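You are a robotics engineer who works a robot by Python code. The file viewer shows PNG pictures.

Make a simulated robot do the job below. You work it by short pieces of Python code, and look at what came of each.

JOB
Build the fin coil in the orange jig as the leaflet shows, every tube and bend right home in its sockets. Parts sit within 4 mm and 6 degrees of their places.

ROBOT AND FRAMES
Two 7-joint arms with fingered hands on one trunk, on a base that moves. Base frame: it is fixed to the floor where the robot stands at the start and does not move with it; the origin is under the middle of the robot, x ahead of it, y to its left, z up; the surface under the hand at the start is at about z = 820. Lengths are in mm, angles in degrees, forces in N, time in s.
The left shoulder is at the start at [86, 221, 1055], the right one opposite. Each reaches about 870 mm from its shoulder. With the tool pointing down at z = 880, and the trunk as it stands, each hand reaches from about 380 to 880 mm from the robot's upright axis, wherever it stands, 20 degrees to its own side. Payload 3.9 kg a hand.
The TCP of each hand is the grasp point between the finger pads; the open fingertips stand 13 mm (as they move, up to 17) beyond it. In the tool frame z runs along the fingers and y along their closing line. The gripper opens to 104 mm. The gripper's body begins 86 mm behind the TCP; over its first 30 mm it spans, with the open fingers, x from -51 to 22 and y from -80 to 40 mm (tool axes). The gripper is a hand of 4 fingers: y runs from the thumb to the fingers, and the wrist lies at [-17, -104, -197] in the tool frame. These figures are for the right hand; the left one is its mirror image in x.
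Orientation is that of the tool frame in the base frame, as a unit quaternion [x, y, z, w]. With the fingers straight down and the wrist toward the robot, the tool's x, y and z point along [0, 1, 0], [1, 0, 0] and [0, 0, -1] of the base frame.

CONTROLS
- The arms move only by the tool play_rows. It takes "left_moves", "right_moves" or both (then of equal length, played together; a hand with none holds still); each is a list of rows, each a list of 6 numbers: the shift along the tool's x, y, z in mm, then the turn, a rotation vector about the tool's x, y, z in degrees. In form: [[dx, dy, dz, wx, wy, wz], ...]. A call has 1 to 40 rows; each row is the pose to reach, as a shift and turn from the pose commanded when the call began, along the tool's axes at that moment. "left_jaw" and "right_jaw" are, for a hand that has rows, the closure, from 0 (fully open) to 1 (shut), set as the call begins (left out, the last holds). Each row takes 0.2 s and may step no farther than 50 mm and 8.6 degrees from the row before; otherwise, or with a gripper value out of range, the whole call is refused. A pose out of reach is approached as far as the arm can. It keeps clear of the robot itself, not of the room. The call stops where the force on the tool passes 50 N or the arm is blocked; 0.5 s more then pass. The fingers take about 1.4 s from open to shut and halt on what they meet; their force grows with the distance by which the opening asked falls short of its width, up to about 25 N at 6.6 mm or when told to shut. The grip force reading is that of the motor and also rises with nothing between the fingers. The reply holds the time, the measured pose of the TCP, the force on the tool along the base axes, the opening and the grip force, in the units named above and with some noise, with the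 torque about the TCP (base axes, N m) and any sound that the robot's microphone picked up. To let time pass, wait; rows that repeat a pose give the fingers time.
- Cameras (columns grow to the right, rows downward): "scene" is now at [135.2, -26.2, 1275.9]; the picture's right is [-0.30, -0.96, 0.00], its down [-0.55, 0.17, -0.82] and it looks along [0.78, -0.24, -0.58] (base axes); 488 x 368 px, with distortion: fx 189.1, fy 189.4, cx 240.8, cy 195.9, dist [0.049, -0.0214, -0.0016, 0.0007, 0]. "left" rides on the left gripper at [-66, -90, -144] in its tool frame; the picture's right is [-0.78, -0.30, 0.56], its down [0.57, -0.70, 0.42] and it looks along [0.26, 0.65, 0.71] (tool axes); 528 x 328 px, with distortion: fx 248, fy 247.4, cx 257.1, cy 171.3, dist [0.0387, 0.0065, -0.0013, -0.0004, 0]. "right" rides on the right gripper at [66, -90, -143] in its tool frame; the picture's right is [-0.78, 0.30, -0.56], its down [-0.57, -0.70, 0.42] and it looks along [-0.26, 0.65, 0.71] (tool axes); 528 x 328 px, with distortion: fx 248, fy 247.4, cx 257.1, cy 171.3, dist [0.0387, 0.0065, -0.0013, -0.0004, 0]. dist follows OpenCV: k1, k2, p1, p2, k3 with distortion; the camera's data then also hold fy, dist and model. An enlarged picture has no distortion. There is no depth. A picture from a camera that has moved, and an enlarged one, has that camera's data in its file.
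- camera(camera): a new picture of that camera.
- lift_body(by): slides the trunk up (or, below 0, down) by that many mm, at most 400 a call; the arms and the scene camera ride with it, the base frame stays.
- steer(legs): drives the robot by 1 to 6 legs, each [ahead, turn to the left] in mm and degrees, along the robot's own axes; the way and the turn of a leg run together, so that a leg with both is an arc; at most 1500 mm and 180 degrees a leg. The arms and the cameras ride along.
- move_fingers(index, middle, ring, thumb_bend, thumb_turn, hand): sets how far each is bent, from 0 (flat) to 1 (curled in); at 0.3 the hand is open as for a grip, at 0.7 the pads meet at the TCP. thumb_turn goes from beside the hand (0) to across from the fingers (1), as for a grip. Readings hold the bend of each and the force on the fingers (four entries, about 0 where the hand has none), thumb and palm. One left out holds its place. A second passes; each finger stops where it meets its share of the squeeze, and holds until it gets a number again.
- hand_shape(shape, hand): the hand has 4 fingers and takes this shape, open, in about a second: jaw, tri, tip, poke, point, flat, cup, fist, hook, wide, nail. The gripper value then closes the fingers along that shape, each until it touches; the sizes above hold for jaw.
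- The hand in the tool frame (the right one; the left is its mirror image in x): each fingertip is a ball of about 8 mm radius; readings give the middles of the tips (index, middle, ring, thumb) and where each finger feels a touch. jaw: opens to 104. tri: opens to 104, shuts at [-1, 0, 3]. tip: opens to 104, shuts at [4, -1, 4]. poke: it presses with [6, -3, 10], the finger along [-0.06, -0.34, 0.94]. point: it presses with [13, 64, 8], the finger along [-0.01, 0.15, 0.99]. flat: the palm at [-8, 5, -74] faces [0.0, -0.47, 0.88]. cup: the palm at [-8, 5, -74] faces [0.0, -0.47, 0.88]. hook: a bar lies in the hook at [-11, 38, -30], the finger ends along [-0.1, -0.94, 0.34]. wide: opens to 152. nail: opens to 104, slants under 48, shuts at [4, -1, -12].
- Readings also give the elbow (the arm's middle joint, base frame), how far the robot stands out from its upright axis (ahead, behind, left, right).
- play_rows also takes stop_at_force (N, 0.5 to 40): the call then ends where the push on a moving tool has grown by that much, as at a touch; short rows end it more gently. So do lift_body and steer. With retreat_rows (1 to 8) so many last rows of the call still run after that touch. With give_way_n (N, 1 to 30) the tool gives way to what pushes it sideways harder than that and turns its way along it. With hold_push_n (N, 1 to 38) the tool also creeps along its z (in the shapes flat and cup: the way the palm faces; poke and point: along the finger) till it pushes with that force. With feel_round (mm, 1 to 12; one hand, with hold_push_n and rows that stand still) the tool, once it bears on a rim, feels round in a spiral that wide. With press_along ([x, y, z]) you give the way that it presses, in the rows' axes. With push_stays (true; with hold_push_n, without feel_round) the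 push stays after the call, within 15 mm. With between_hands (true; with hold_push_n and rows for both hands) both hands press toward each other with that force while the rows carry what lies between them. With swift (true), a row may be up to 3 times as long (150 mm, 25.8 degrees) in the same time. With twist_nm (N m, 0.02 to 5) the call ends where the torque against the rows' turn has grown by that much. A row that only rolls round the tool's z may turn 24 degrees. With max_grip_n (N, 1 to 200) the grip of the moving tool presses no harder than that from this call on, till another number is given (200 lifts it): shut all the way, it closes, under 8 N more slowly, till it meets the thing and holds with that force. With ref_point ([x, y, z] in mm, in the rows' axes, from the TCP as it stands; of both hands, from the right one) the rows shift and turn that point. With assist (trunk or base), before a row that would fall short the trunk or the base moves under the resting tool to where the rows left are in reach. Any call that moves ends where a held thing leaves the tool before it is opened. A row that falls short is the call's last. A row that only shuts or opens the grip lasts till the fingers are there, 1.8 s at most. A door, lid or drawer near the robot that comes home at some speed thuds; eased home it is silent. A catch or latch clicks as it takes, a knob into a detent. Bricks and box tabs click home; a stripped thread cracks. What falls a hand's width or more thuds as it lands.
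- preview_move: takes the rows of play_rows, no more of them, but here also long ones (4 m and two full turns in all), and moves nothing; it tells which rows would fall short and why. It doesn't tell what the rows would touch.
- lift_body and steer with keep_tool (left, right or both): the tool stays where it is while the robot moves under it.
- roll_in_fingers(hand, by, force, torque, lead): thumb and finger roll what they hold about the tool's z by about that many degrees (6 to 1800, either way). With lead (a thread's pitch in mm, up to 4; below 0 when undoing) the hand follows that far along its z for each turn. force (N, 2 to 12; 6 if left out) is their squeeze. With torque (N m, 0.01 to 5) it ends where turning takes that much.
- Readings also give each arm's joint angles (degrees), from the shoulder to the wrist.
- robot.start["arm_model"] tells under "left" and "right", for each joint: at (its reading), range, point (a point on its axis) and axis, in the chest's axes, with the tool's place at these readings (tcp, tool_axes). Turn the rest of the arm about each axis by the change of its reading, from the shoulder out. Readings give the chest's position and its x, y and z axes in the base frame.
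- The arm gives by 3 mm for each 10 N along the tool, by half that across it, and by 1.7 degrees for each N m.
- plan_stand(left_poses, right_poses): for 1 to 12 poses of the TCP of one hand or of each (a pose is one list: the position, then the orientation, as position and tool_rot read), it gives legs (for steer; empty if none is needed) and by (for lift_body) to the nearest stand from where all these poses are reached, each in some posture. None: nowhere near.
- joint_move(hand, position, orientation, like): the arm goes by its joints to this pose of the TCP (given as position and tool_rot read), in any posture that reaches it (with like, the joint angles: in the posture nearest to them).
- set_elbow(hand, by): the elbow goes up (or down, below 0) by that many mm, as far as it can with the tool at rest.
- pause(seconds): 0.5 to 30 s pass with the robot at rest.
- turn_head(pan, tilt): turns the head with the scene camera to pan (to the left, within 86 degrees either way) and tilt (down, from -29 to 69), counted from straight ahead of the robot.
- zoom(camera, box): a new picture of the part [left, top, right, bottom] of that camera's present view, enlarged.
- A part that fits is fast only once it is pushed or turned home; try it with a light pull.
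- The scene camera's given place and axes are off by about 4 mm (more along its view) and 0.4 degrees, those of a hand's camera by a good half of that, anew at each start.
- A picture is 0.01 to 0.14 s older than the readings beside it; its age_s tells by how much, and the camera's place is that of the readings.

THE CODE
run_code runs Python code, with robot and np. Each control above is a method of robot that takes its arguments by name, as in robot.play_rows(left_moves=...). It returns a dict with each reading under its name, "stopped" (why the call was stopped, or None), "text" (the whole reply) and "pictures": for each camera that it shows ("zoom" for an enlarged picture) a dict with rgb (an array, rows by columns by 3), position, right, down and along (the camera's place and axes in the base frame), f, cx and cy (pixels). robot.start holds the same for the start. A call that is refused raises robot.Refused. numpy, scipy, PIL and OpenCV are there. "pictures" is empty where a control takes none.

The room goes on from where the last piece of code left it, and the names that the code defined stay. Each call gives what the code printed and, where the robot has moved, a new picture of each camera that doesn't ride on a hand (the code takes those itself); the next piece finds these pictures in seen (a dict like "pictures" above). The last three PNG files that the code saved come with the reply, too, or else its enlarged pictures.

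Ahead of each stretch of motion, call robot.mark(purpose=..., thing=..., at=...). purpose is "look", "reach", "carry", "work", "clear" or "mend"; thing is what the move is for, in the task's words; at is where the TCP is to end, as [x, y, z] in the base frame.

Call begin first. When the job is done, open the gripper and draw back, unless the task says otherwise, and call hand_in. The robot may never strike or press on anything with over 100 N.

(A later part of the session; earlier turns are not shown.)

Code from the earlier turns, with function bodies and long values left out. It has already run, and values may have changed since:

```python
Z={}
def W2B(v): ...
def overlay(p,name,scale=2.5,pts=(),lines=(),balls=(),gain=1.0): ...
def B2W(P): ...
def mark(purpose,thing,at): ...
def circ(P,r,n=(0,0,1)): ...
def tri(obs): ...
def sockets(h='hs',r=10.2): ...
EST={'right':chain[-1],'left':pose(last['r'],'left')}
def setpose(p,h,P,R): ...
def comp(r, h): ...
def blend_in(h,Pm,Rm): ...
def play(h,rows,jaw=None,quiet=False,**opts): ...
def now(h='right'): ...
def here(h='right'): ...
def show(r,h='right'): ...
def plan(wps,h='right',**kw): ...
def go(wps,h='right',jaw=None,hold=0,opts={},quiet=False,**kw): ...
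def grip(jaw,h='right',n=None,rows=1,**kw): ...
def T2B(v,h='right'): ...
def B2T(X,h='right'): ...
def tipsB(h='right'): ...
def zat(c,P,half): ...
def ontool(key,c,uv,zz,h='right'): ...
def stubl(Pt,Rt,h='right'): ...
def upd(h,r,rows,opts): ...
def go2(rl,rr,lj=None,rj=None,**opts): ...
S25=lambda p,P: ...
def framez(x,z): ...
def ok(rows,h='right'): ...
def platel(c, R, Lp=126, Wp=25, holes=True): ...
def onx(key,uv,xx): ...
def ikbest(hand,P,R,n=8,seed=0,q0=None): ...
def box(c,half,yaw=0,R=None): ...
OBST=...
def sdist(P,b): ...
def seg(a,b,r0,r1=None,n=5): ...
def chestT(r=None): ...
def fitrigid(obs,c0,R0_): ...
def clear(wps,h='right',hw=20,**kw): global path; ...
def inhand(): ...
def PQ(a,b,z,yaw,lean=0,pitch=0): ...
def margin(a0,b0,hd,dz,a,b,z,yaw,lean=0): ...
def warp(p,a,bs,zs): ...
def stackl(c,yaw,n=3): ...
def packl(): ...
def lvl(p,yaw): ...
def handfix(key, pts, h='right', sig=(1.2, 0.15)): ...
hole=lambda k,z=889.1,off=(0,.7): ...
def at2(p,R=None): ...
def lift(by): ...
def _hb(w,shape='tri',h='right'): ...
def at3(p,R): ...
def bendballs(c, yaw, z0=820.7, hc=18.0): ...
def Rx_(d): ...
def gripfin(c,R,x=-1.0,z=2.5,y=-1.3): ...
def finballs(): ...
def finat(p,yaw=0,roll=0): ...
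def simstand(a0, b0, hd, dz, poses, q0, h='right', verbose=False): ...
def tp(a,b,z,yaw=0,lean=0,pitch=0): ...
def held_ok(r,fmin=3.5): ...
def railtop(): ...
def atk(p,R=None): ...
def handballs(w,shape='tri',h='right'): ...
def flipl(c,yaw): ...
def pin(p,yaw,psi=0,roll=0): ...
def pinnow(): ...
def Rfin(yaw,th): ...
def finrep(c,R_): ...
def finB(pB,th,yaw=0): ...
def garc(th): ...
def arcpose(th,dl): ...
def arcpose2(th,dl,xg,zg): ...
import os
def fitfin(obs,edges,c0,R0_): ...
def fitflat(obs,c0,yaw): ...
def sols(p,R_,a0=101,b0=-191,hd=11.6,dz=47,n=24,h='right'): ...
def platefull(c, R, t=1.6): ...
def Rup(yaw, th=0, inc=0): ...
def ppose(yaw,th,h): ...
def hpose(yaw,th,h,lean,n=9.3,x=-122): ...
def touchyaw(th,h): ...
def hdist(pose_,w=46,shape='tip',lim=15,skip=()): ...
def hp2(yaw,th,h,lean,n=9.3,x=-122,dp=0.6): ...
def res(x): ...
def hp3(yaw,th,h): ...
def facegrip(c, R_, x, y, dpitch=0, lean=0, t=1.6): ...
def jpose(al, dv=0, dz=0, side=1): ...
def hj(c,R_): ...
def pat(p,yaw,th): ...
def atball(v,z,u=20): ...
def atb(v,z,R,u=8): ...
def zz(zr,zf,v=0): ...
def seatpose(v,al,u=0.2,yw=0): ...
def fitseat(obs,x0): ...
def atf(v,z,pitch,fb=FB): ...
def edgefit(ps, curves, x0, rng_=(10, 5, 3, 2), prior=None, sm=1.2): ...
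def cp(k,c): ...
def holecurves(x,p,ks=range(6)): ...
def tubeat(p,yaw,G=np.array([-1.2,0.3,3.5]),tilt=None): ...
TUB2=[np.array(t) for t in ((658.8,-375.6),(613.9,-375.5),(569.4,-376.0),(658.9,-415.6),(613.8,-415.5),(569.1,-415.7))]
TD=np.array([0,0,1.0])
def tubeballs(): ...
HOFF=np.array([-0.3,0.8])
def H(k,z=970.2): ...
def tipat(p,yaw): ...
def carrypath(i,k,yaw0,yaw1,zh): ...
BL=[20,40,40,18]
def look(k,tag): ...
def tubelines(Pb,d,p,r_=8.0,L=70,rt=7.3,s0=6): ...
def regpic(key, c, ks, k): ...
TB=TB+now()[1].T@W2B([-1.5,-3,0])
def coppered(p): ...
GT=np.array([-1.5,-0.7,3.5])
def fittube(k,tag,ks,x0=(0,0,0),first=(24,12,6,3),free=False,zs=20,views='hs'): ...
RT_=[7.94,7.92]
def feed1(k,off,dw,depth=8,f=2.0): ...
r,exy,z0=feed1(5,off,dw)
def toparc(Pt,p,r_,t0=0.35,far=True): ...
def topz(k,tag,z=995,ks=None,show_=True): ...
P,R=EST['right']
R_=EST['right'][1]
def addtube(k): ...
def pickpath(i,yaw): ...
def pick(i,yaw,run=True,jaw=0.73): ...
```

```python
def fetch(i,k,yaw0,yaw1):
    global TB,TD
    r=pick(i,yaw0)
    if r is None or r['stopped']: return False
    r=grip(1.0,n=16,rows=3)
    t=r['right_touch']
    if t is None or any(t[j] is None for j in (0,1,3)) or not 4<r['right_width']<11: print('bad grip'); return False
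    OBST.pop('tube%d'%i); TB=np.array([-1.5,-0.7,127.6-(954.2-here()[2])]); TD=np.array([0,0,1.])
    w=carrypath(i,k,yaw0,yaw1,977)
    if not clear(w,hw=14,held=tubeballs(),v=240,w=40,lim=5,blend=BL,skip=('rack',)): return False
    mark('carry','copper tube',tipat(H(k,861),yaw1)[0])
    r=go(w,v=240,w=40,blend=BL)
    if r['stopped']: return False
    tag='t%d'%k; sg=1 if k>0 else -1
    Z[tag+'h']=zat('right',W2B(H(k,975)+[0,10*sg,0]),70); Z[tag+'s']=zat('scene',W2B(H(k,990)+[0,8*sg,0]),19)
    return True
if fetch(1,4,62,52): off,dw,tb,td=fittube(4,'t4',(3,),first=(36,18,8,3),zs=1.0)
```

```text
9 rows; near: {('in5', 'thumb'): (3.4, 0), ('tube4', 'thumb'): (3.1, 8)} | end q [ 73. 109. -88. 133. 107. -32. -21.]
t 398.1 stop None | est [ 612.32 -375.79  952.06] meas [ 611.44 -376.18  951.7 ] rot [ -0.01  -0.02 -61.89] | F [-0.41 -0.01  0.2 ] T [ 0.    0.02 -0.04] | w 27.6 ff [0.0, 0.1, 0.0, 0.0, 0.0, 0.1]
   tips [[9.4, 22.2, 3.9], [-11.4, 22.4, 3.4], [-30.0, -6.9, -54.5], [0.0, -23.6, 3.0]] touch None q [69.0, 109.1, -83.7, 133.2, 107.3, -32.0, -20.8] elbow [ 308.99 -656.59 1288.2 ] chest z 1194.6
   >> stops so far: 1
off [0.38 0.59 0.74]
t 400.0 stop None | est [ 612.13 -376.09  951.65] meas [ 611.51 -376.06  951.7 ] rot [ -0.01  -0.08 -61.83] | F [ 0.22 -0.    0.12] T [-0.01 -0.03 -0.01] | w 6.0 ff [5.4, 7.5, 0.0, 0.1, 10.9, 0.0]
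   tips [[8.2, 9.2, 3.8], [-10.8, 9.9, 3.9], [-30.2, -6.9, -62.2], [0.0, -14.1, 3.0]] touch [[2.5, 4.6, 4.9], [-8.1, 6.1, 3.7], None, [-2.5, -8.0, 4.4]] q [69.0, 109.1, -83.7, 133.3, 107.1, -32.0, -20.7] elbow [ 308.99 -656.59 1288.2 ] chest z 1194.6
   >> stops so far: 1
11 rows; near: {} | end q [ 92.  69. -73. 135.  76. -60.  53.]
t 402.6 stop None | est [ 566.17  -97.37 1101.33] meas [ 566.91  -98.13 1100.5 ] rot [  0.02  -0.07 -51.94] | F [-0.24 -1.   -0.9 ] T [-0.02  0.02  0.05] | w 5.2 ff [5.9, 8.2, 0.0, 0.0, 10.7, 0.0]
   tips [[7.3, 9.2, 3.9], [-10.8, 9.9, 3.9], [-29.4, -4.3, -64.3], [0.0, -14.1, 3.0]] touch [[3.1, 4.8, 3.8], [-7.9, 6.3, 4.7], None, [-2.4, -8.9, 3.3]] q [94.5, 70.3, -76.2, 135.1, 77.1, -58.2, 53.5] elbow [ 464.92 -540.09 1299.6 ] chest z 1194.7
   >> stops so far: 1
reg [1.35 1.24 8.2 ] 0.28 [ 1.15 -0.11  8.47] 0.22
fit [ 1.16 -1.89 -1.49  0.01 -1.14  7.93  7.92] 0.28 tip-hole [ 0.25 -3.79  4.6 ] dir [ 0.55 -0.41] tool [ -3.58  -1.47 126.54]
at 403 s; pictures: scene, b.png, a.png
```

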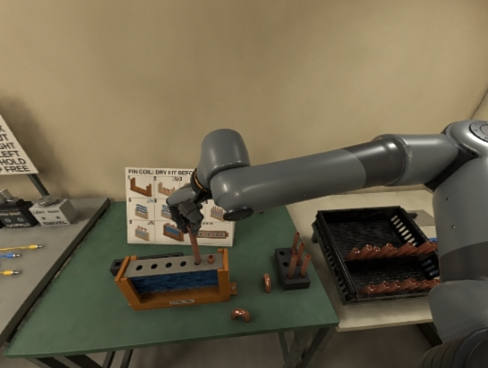

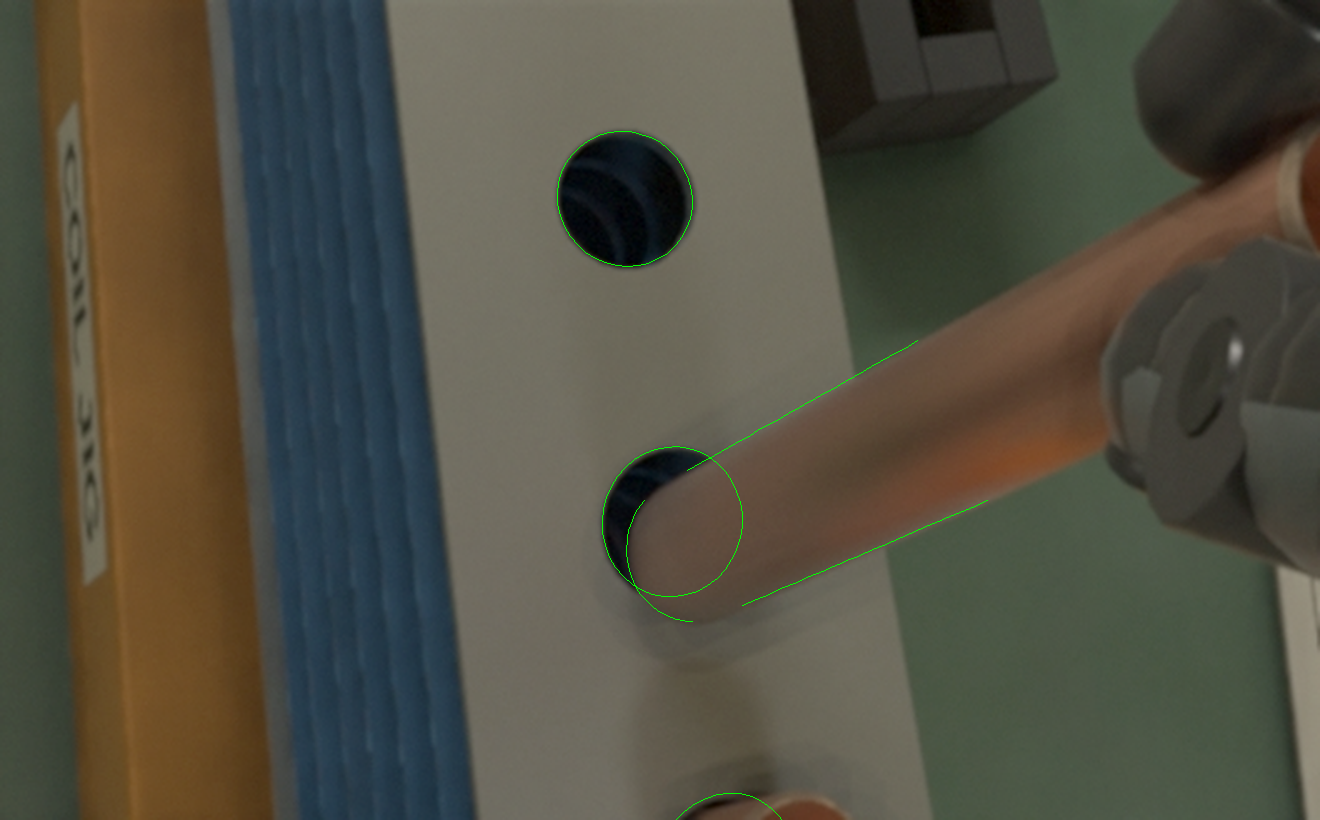

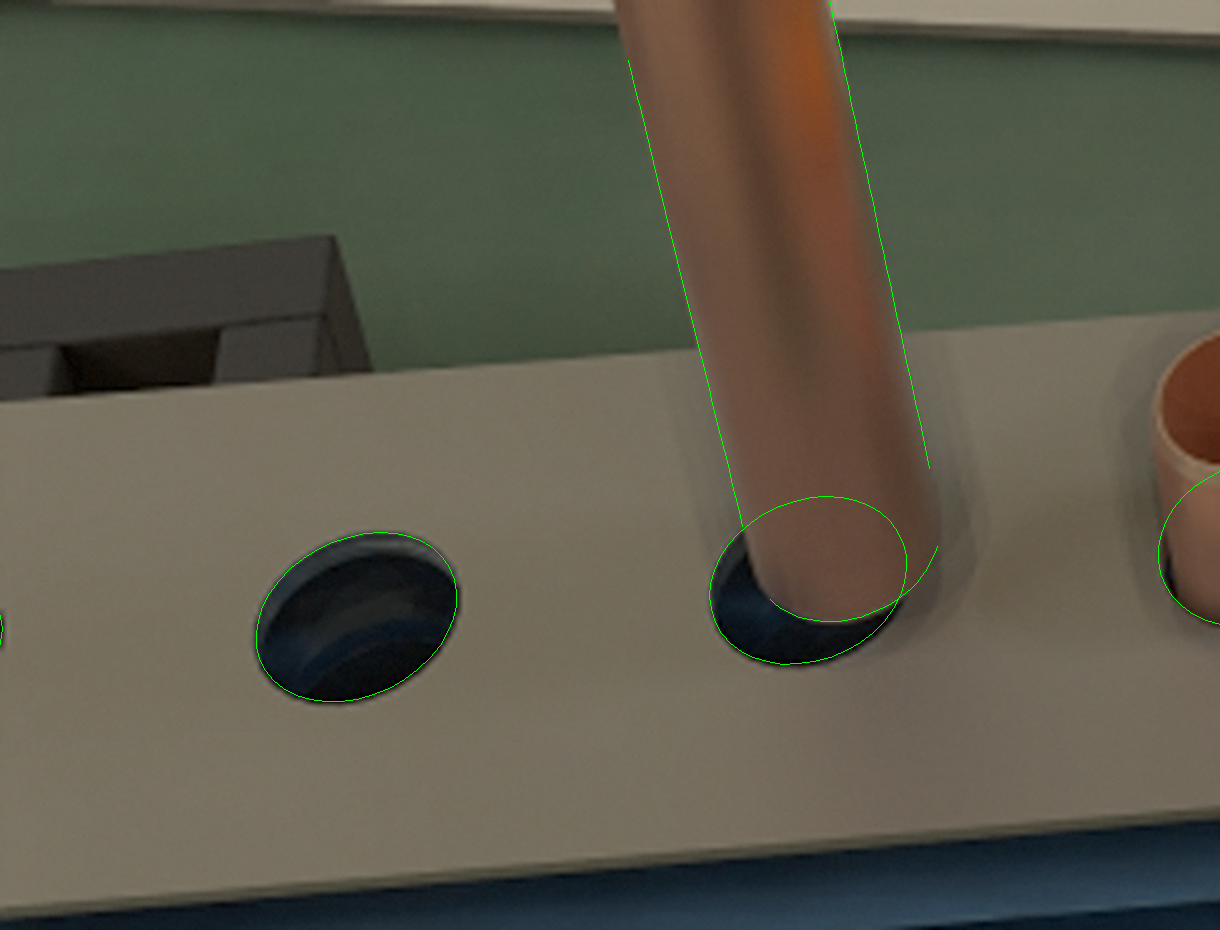

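```python
def feed(k,off,dw):
    global exy,z0
    r,exy,z0=feed1(k,off,dw); print('depth',round(z0-here()[2],1))
    if r['stopped']: return False
    R_=EST['right'][1]
    mark('work','copper tube',np.r_[exy,z0-109])
    r=go([(np.r_[exy,z0-25],R_),(np.r_[exy,z0-113],R_)],v=25,opts=dict(stop_at_force=10)); d=z0-B2W(now()[0])[2]; print('depth',round(d,1))
    Z['u%d'%k]=zat('scene',W2B(H(k,980)),26); p=cp('u%d'%k,'scene')
    overlay(p,'a.png',2.5,gain=1.4,lines=[circ(W2B(H(j,990.8)),7.2) for j in range(k,6)]+[circ(W2B(H(j)),8.3) for j in range(k)])
    return d>106
good=feed(4,off,dw); print(good)
```

```text
t 404.1 stop None | est [ 566.08  -93.54 1088.42] meas [ 566.06  -93.28 1088.  ] rot [  0.03  -0.08 -51.97] | F [-0.23 -0.27 -1.  ] T [-0.02  0.01 -0.02] | w 5.2 ff [5.7, 8.0, 0.1, 0.0, 10.3, 0.0]
   tips [[6.3, 8.1, 4.1], [-10.8, 9.9, 3.9], [-29.4, -4.3, -64.3], [0.0, -14.1, 3.0]] touch [[3.1, 5.3, 4.0], [-8.0, 5.9, 3.5], None, [-2.4, -8.2, 2.8]] q [94.5, 69.3, -78.5, 135.0, 74.7, -57.0, 54.9] elbow [ 466.8  -537.18 1298.  ] chest z 1193.3
   >> stops so far: 1
depth 8.3
t 408.8 stop None | est [566.25 -94.85 985.26] meas [565.52 -95.41 986.4 ] rot [  0.02  -0.05 -51.98] | F [-2.27 -1.89  4.3 ] T [-0.04  0.06 -0.01] | w 5.3 ff [7.8, 9.3, 0.1, 0.1, 16.4, 0.0]
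   tips [[6.3, 8.1, 4.1], [-10.8, 9.9, 3.9], [-29.4, -4.3, -64.3], [0.0, -14.1, 3.0]] touch [[2.3, 3.9, 3.1], [-7.7, 5.5, 4.2], None, [-2.3, -8.5, 3.6]] q [83.0, 65.2, -87.3, 134.8, 52.5, -52.1, 61.9] elbow [ 481.65 -533.09 1242.2 ] chest z 1191.7
   >> stops so far: 1
depth 111.5
True
at 409 s; pictures: scene, a.png
```

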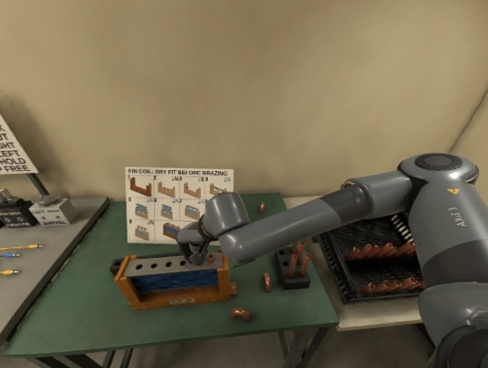

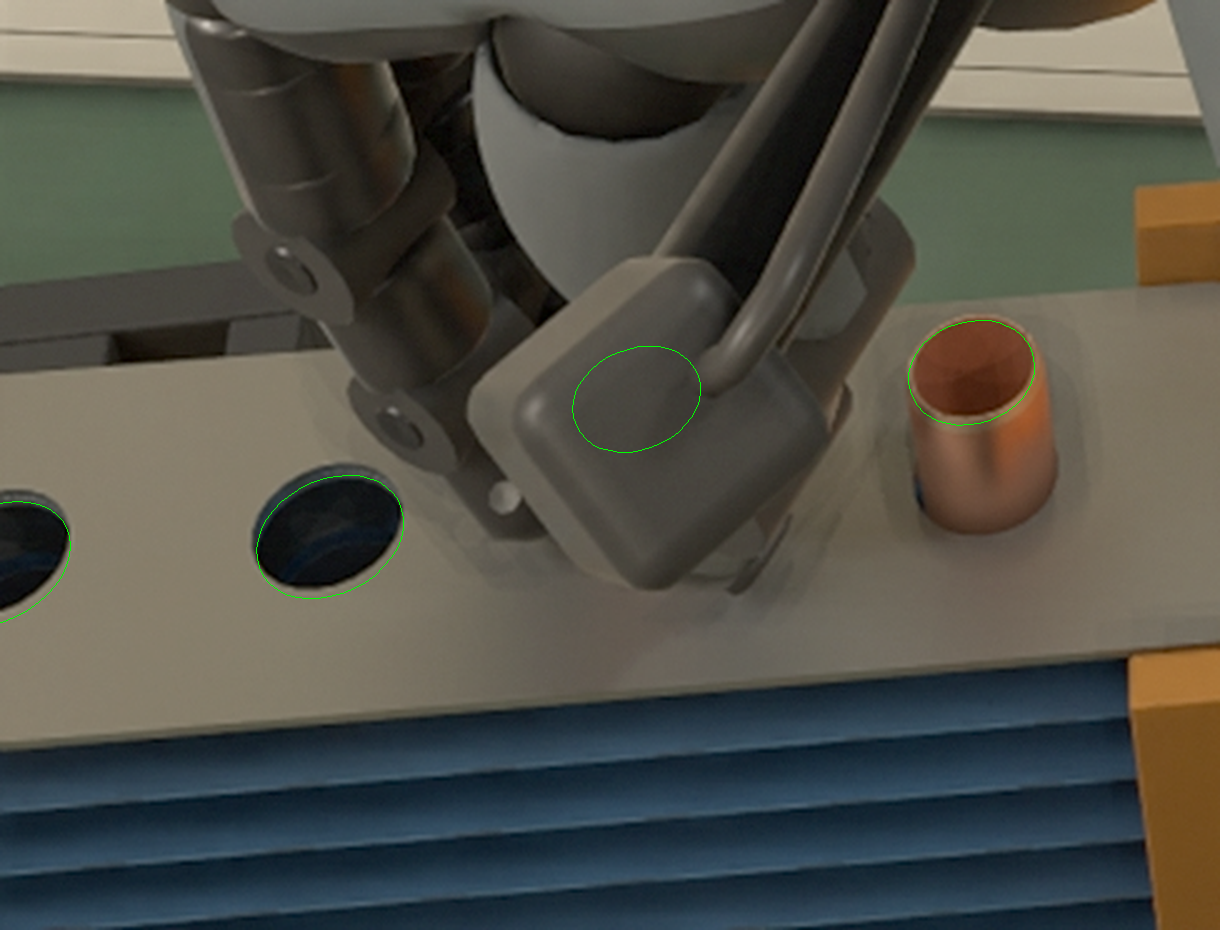

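```python
def handtop(k,tag,ks):
    Z[tag]=zat('right',W2B(H(k,982)+[0,8 if k else -8,0]),85)
    p,xs,es=regpic(tag,'right',ks,k); print(xs.round(2),es)
    overlay(p,'b.png',2.5,gain=1.4,lines=[circ(W2B(H(j,990.8)),7.2) for j in range(k,6)]+[circ(W2B(H(j)),8.3) for j in range(6)])
handtop(4,'u4h',(3,))
```

```text
[2.5  0.87 8.32] 0.22621257858618635
at 409 s; pictures: b.png
```

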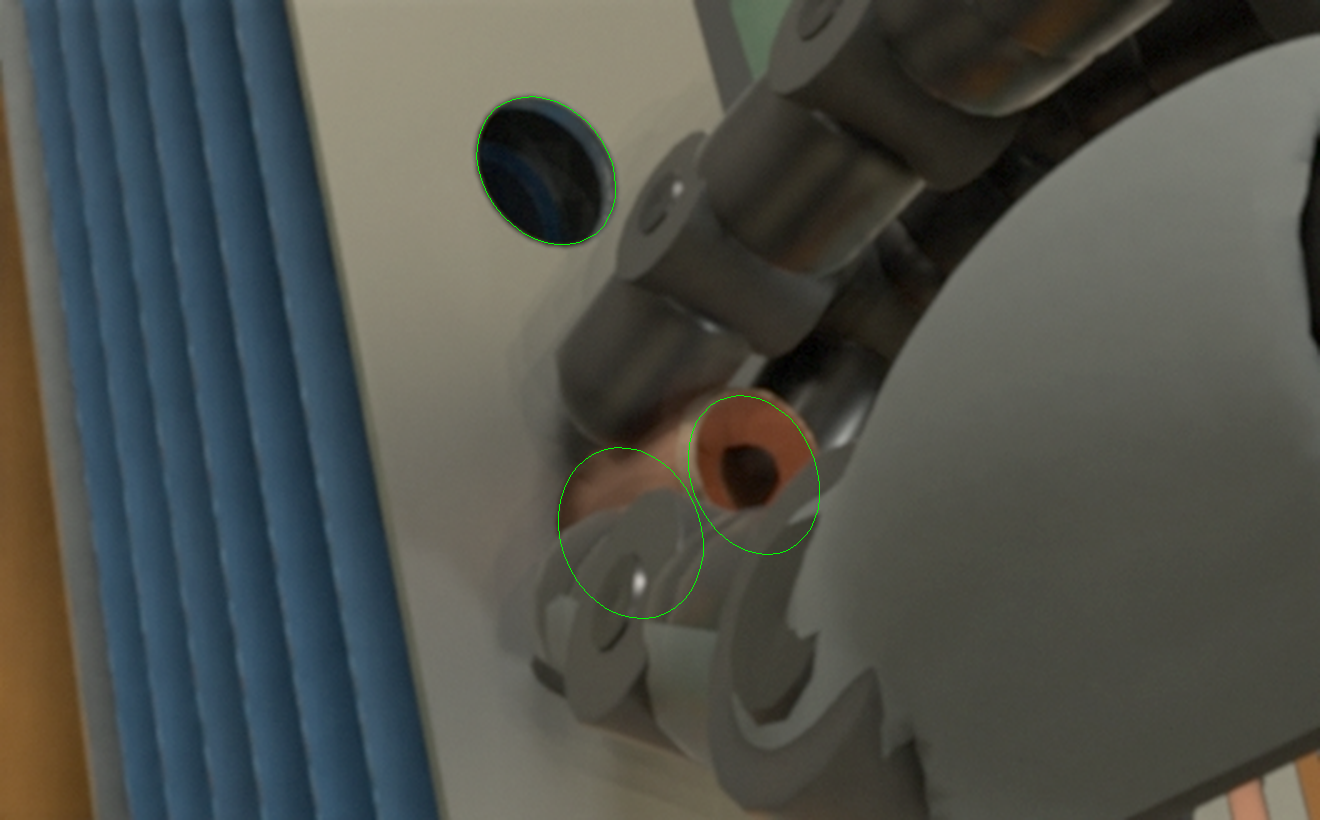

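```python
import inspect
print(here())
```

```text
[566.59 -94.57 983.97]
at 409 s; pictures: none, as the robot has not moved
```

```python
addtube(4)
for i,y in ((3,62),(4,70),(5,85),(2,80)):
    print('tube',i,y); w=pickpath(i,y)
    print(clear(w,hw=22,v=260,w=40,lim=6,skip=('tube%d'%i,'in4'),blend=[14,40,18]))
print(GT,RT_,HOFF)
```

```text
tube 3 62
11 rows; near: {} | end q [ 77. 105. -90. 119. 120. -37. -35.]
True
tube 4 70
11 rows; near: {} | end q [ 78. 110. -91. 125. 125. -40. -46.]
True
tube 5 85
11 rows; near: {('tube2', 'index'): (-2.1, 10), ('tube2', 'middle'): (-1.1, 10)} | end q [ 78. 113. -91. 128. 133. -48. -64.]
True
tube 2 80
10 rows; near: {('tube5', 'thumb'): (-1.3, 9)} | end q [ 78. 111. -90. 133. 125. -41. -49.]
True
[-1.5 -0.7  3.5] [7.94, 7.92] [-0.3  0.8]
at 409 s; pictures: scene
```

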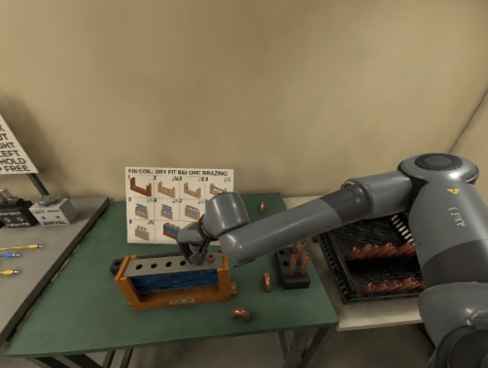

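```python
mark('clear','copper tube',here()+[0,0,40])
r=grip(0.75,rows=1)
if fetch(3,3,62,52):
    off,dw,tb,td=fittube(3,'t3',(2,),first=(36,18,8,3),zs=1.0)
```

```text
t 411.1 stop None | est [566.27 -94.79 984.65] meas [565.76 -95.54 986.4 ] rot [  0.05  -0.05 -51.97] | F [ 0.01 -0.01  0.03] T [-0.02  0.03 -0.01] | w 25.5 ff [0.0, 0.0, 0.0, 0.1, 0.0, 0.1]
   tips [[8.5, 21.2, 3.9], [-10.8, 21.4, 3.9], [-29.7, -7.0, -53.8], [-0.3, -21.7, 2.4]] touch None q [83.0, 65.2, -87.2, 134.8, 52.6, -52.2, 61.9] elbow [ 481.65 -533.09 1242.2 ] chest z 1191.7
   >> stops so far: 1
11 rows; near: {('in4', 'thumb'): (1.1, 0)} | end q [ 77. 105. -90. 120. 120. -37. -36.]
t 413.8 stop None | est [ 658.23 -415.13  952.23] meas [ 659.62 -414.03  952.7 ] rot [ -0.05   0.04 -61.99] | F [-0.15  0.17 -0.2 ] T [-0.03  0.01  0.02] | w 26.7 ff [0.0, 0.0, 0.0, 0.0, 0.0, 0.0]
   tips [[9.0, 21.5, 3.5], [-11.2, 22.0, 4.5], [-29.7, -7.0, -53.8], [-0.5, -23.3, 2.9]] touch None q [72.5, 105.0, -85.8, 119.5, 120.2, -37.2, -35.8] elbow [ 326.66 -648.9  1280.6 ] chest z 1192.9
   >> stops so far: 1
off [-0.53 -0.17  0.57]
t 416.2 stop None | est [ 658.85 -414.96  951.69] meas [ 658.76 -414.68  950.7 ] rot [ -0.05   0.01 -61.99] | F [0.04 0.03 0.78] T [-0.02  0.02 -0.01] | w 4.8 ff [10.7, 6.4, 0.0, 0.1, 14.6, 0.0]
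   tips [[8.1, 11.4, 5.4], [-11.7, 6.9, 3.0], [-30.1, -4.4, -63.1], [-0.4, -14.2, 3.2]] touch [[4.5, 7.6, 5.3], [-6.0, 4.0, 4.5], None, [0.1, -8.3, 2.4]] q [72.4, 104.9, -85.8, 119.5, 120.0, -37.0, -35.7] elbow [ 326.66 -648.9  1280.6 ] chest z 1192.9
   >> stops so far: 1
13 rows; near: {} | end q [ 97.  62. -77. 130.  76. -59.  57.]
t 419.2 stop None | est [ 565.64  -59.22 1101.38] meas [ 565.82  -59.27 1100.2 ] rot [ -0.02   0.03 -52.06] | F [-0.38 -0.11  0.2 ] T [-0.01  0.02  0.  ] | w 5.2 ff [12.0, 7.4, 0.0, 0.0, 15.6, 0.0]
   tips [[7.6, 11.2, 3.6], [-11.7, 6.9, 3.0], [-30.1, -3.3, -63.9], [0.0, -13.5, 2.2]] touch [[5.1, 7.5, 4.1], [-7.3, 4.5, 3.4], None, [-0.7, -6.5, 3.5]] q [99.7, 63.1, -80.3, 130.2, 76.5, -57.3, 57.1] elbow [ 478.97 -501.12 1312.9 ] chest z 1191.8
   >> stops so far: 1
reg [1.78 0.2  8.21] 0.28 [1.24 0.28 8.47] 0.12
fit [-2.02 -1.26 -0.48 -0.04  1.74  7.89  7.92] 0.26 tip-hole [-3.89 -1.74  5.6 ] dir [-0.92 -1.37] tool [ -0.69  -2.94 125.58]
at 419 s; pictures: scene, b.png, a.png
```

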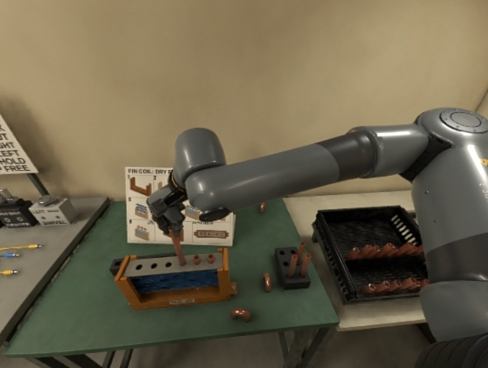

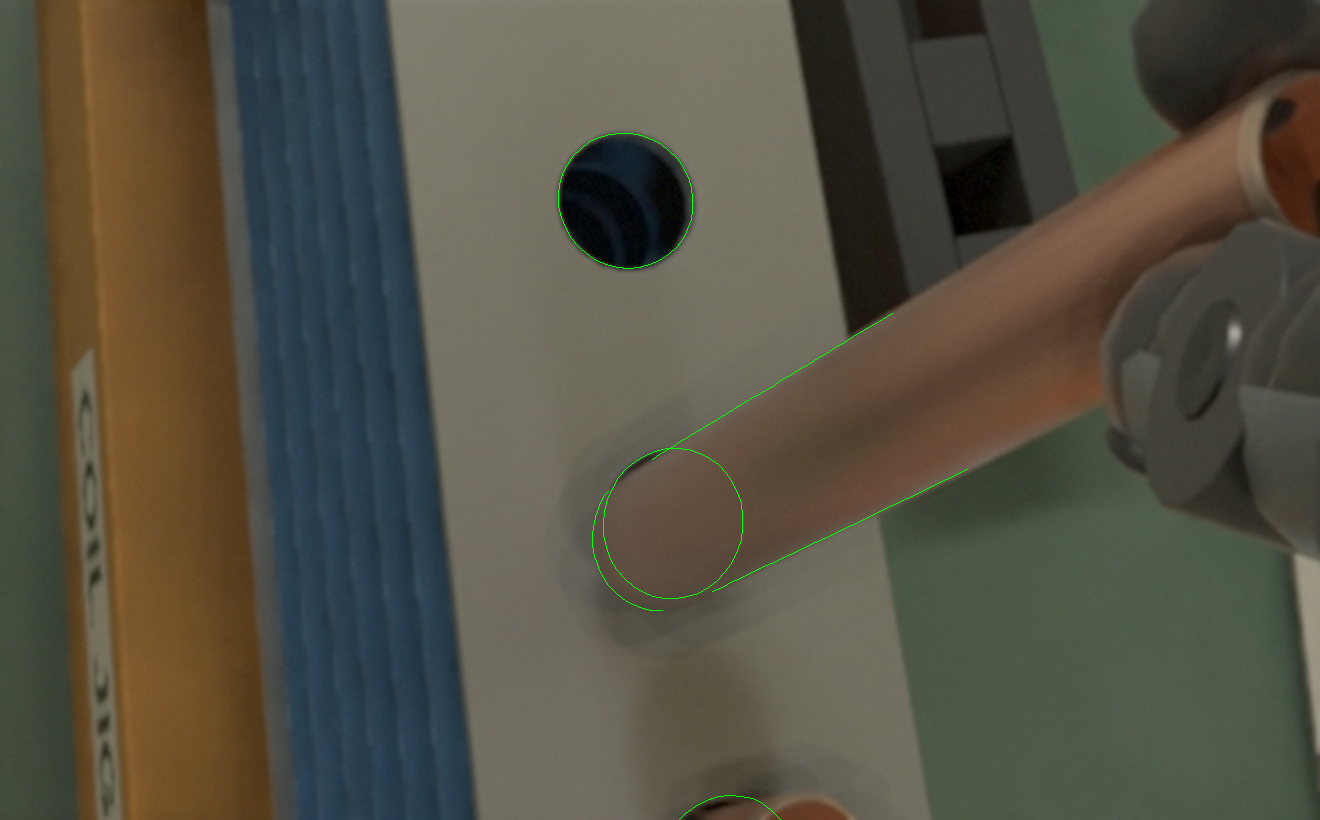

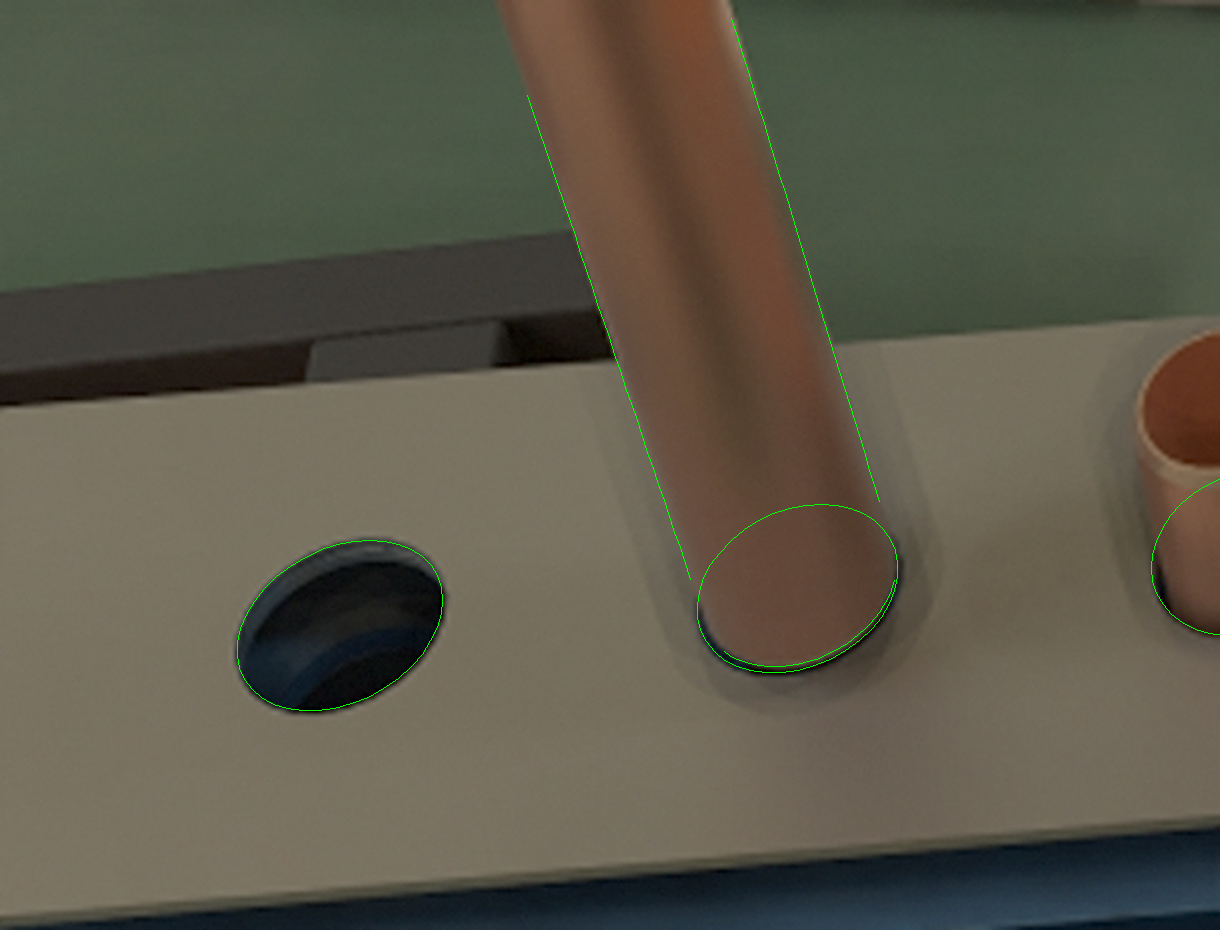

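```python
print(feed(3,off,dw))
```

```text
t 420.6 stop None | est [ 569.47  -57.69 1087.73] meas [ 569.42  -58.04 1087.5 ] rot [ -0.09   0.03 -52.08] | F [ 0.44 -0.08 -0.3 ] T [-0.   -0.02  0.  ] | w 4.4 ff [11.7, 6.2, 0.0, 0.0, 14.9, 0.0]
   tips [[7.6, 11.2, 3.6], [-10.1, 6.5, 3.5], [-30.1, -3.3, -63.9], [0.3, -13.3, 2.5]] touch [[4.0, 6.5, 3.9], [-7.4, 4.0, 4.2], None, [1.0, -6.6, 2.8]] q [98.3, 62.3, -81.3, 129.9, 74.0, -56.5, 57.6] elbow [ 483.93 -502.11 1302.4 ] chest z 1191.8
   >> stops so far: 1
depth 8.1
t 425.5 stop None | est [567.   -60.04 985.04] meas [565.6  -59.95 986.5 ] rot [ -0.28   0.02 -52.11] | F [ 0.24 -0.87  4.9 ] T [ 0.03 -0.04 -0.03] | w 4.1 ff [12.4, 8.8, 0.0, 0.0, 15.9, 0.0]
   tips [[7.6, 11.2, 3.6], [-10.1, 6.5, 3.5], [-30.1, -3.3, -63.9], [-1.4, -13.7, 3.6]] touch [[4.8, 6.9, 4.0], [-6.8, 3.8, 6.7], None, [-0.3, -8.2, 2.9]] q [87.8, 58.4, -90.5, 130.2, 52.2, -51.5, 65.8] elbow [ 499.74 -498.48 1251.1 ] chest z 1191.2
   >> stops so far: 1
depth 110.7
True
at 425 s; pictures: scene, a.png
```

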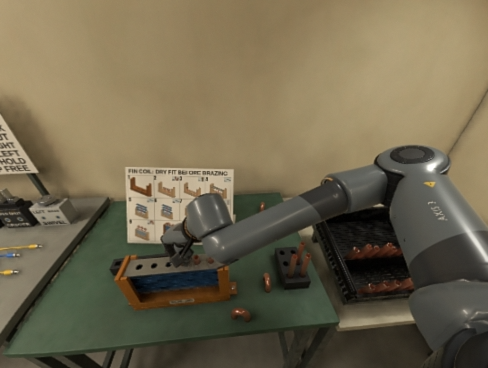

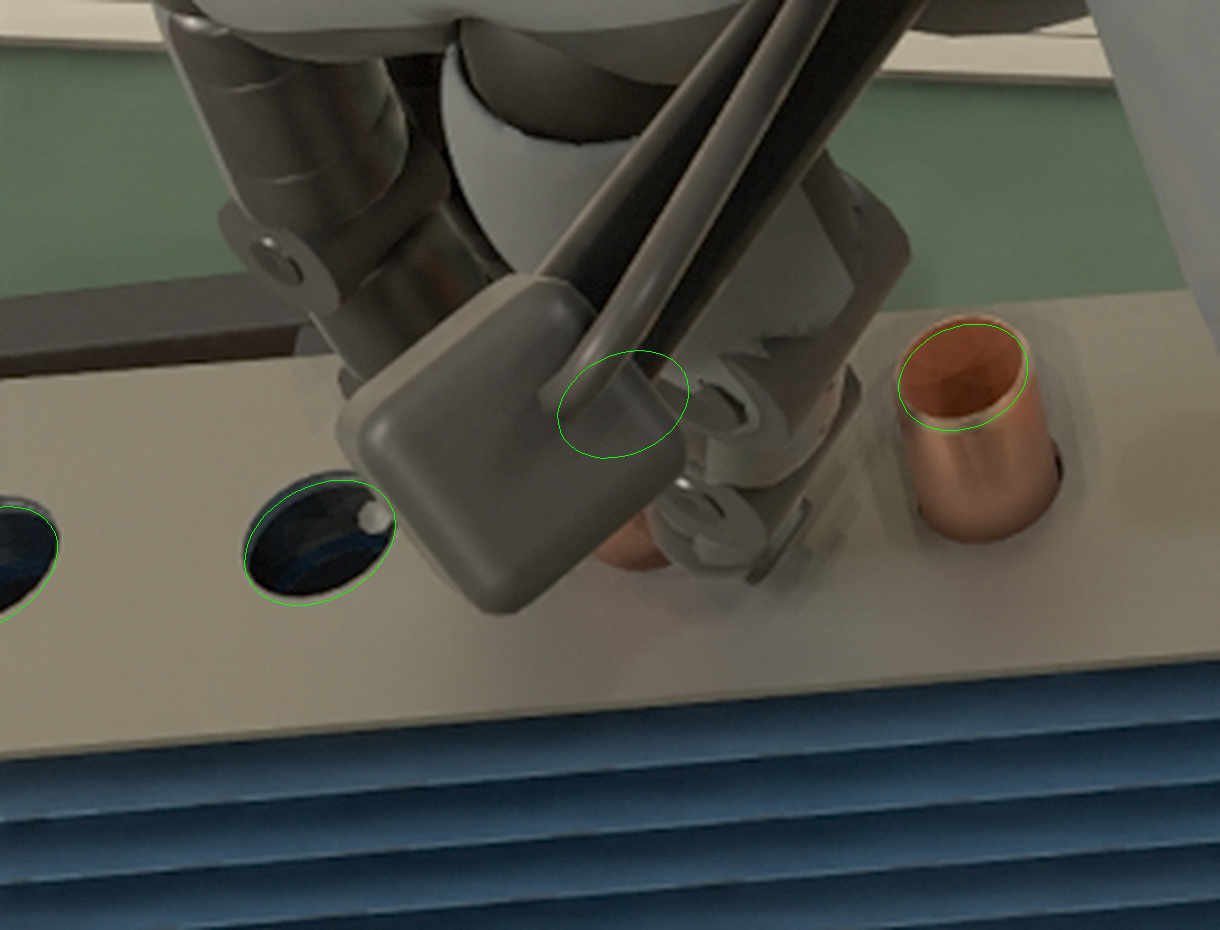

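```python
handtop(3,'ht3',(2,))
```

```text
[ 1.82 -0.01  8.25] 0.15297385003645708
at 425 s; pictures: b.png
```

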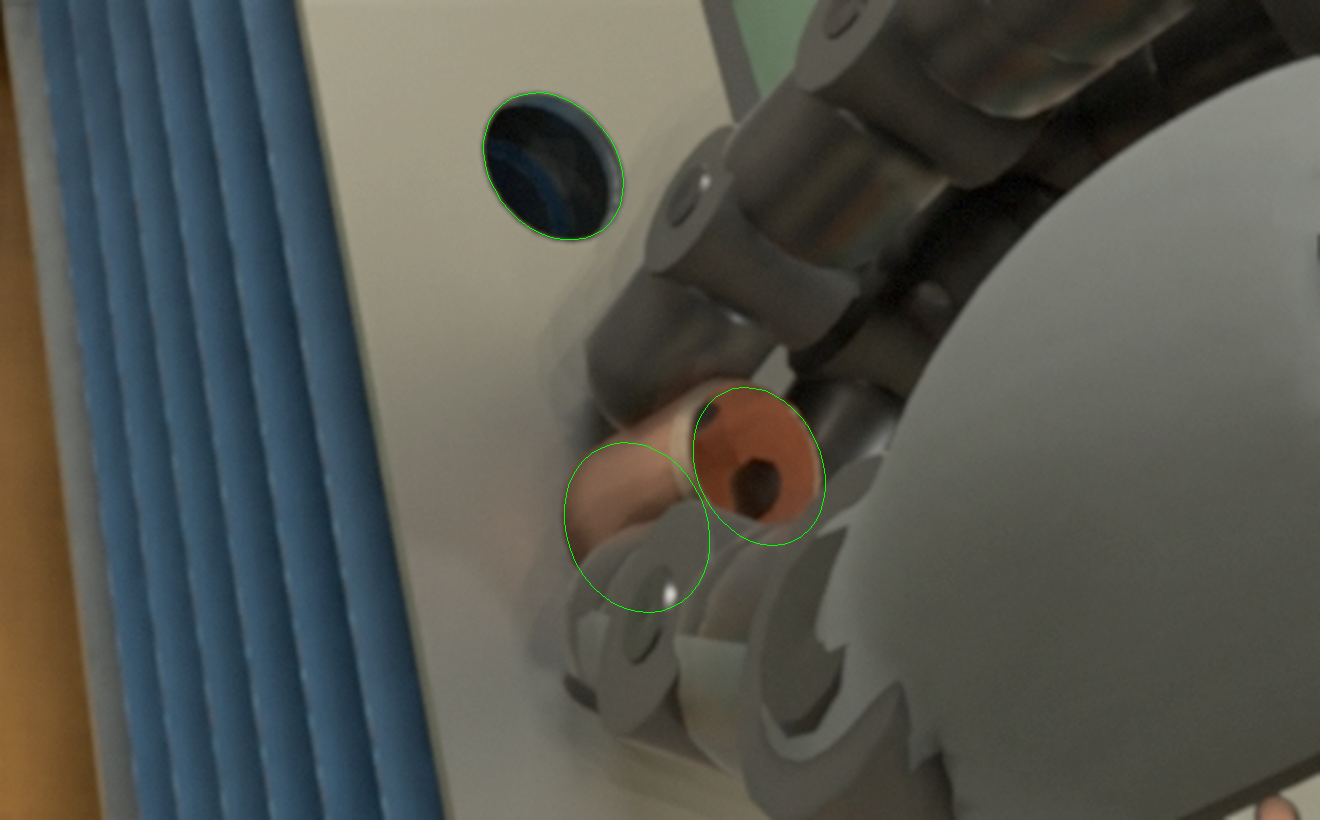

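```python
HOFF=np.array(HOFF,float)+[1.4,0.1]
def fetch(i,k,yaw0,yaw1):
    global TB,TD
    r=pick(i,yaw0)
    if r is None or r['stopped']: return False
    r=grip(1.0,n=16,rows=3)
    t=r['right_touch']
    if t is None or any(t[j] is None for j in (0,1,3)) or not 3.5<r['right_width']<11: print('bad grip'); return False
    OBST.pop('tube%d'%i); TB=np.array([-1.0,-2.3,127.6-(954.2-here()[2])]); TD=np.array([0,0,1.])
    w=carrypath(i,k,yaw0,yaw1,977)
    if not clear(w,hw=14,held=tubeballs(),v=240,w=40,lim=5,blend=BL,skip=('rack',)): return False
    mark('carry','copper tube',tipat(H(k,861),yaw1)[0])
    r=go(w,v=240,w=40,blend=BL)
    if r['stopped']: return False
    tag='t%d'%k; sg=1 if k>0 else -1
    Z[tag+'h']=zat('right',W2B(H(k,975)+[0,10*sg,0]),70); Z[tag+'s']=zat('scene',W2B(H(k,990)+[0,8*sg,0]),19)
    return True
addtube(3)
mark('clear','copper tube',here()+[0,0,40])
r=grip(0.75,rows=1)
if fetch(4,2,68,52):
    off,dw,tb,td=fittube(2,'t2',(1,),first=(30,16,8,3),zs=1.0)
```

```text
t 427.3 stop None | est [566.67 -59.53 984.56] meas [565.61 -59.64 986.3 ] rot [ -0.35   0.02 -52.13] | F [ 0.04 -0.2   0.46] T [ 0.01  0.03 -0.02] | w 26.8 ff [0.0, 0.0, 0.0, 0.0, 0.1, 0.0]
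   tips [[8.5, 21.0, 4.0], [-10.9, 20.9, 4.6], [-29.9, -7.5, -54.7], [0.3, -22.0, 3.1]] touch None q [87.8, 58.4, -90.5, 130.3, 52.2, -51.5, 65.9] elbow [ 499.74 -498.48 1251.1 ] chest z 1191.4
   >> stops so far: 1
11 rows; near: {('in3', 'thumb'): (3.9, 0)} | end q [ 83. 111. -97. 127. 123. -39. -43.]
Traceback (most recent call last):
  File "code257", line 4, in fetch
    r=pick(i,yaw0)
  File "code246", line 16, in pick
    r=go(w,jaw=jaw,v=260,w=40,blend=bl)
  File "code27", line 43, in go
    return play(h,rows,jaw,quiet,**opts)
  File "code27", line 22, in play
    r=keep(robot.play_rows(**a,**opts)); P,R=EST[h]; Pm,Rm=pose(r,h); Pm=Pm-comp(r,h)
           ~~~~~~~~~~~~~~~^^^^^^^^^^^^
Refused: row 4 steps farther than a row can; nothing moved
at 427 s; pictures: scene
```

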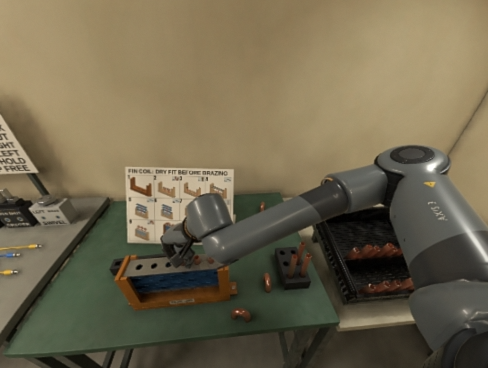

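```python
def pick(i,yaw,run=True,jaw=0.73):
    w=pickpath(i,yaw); bl=[14,40,18]; okk=clear(w,hw=22,v=243,w=40,lim=6,skip=('tube%d'%i,),blend=bl)
    if not(okk and run): return
    mark('reach','copper tube',w[-1][0])
    r=go(w,jaw=jaw,v=243,w=40,blend=bl)
    d=w[-1][0]-here(); print('off',d)
    if np.linalg.norm(d[:2])>1.5 or abs(d[2])>1.8: r=go([w[-1]],v=30)
    return r
if fetch(4,2,68,52):
    off,dw,tb,td=fittube(2,'t2',(1,),first=(30,16,8,3),zs=1.0)
```

```text
12 rows; near: {('in3', 'thumb'): (3.9, 0)} | end q [ 83. 111. -97. 127. 123. -39. -43.]
t 430.2 stop None | est [ 612.33 -415.85  952.1 ] meas [ 611.32 -417.04  951.4 ] rot [  0.17   0.14 -67.94] | F [ 0.21  0.37 -0.9 ] T [ 0.01 -0.03  0.01] | w 28.1 ff [0.1, 0.0, 0.1, 0.0, 0.0, 0.0]
   tips [[8.5, 22.6, 4.1], [-11.4, 22.4, 4.5], [-29.6, -7.0, -54.4], [0.2, -23.4, 4.0]] touch None q [77.2, 111.1, -91.4, 126.4, 124.1, -38.8, -43.4] elbow [ 299.98 -658.92 1291.9 ] chest z 1193.8
   >> stops so far: 1
off [0.24 0.52 0.7 ]
t 431.9 stop None | est [ 612.29 -415.97  951.81] meas [ 611.53 -416.67  951.6 ] rot [  0.26   0.21 -67.9 ] | F [ 0.02 -0.18 -0.07] T [ 0.01 -0.02 -0.05] | w 9.2 ff [4.2, 6.0, 0.1, 0.1, 9.3, 0.0]
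   tips [[8.0, 13.6, 3.8], [-10.7, 10.9, 3.9], [-30.7, -6.9, -59.4], [0.1, -11.8, 1.6]] touch [[3.9, 9.1, 4.5], [-6.8, 7.4, 4.5], None, [0.0, -5.2, 1.7]] q [77.2, 111.1, -91.4, 126.4, 124.0, -38.7, -43.4] elbow [ 299.98 -658.92 1291.9 ] chest z 1193.8
   >> stops so far: 1
14 rows; near: {} | end q [101.  55. -81. 124.  75. -59.  59.]
t 435.2 stop None | est [ 568.04  -19.57 1101.82] meas [ 567.24  -18.97 1101.1 ] rot [  0.17   0.03 -52.02] | F [ 0.54 -0.06 -0.4 ] T [-0.01  0.02  0.  ] | w 9.4 ff [7.8, 9.4, 0.0, 0.1, 14.2, 0.0]
   tips [[7.9, 12.1, 3.2], [-11.2, 10.6, 2.9], [-30.2, -4.1, -64.3], [0.1, -11.8, 1.6]] touch [[4.4, 7.5, 3.0], [-6.5, 8.0, 4.2], None, [-0.4, -5.1, 3.0]] q [105.4, 55.4, -84.6, 123.8, 77.7, -55.5, 59.6] elbow [ 490.56 -463.36 1326.4 ] chest z 1190.5
   >> stops so far: 1
reg [1.06 0.18 8.22] 0.26 [-0.44  0.59  8.47] 0.15
fit [ 0.23  1.35 -0.5   0.01  1.92  7.82  7.92] 0.51 tip-hole [-1.66  1.31  5.91] dir [-0.7  -0.76] tool [ -0.35  -1.09 125.71]
at 435 s; pictures: scene, b.png, a.png
```

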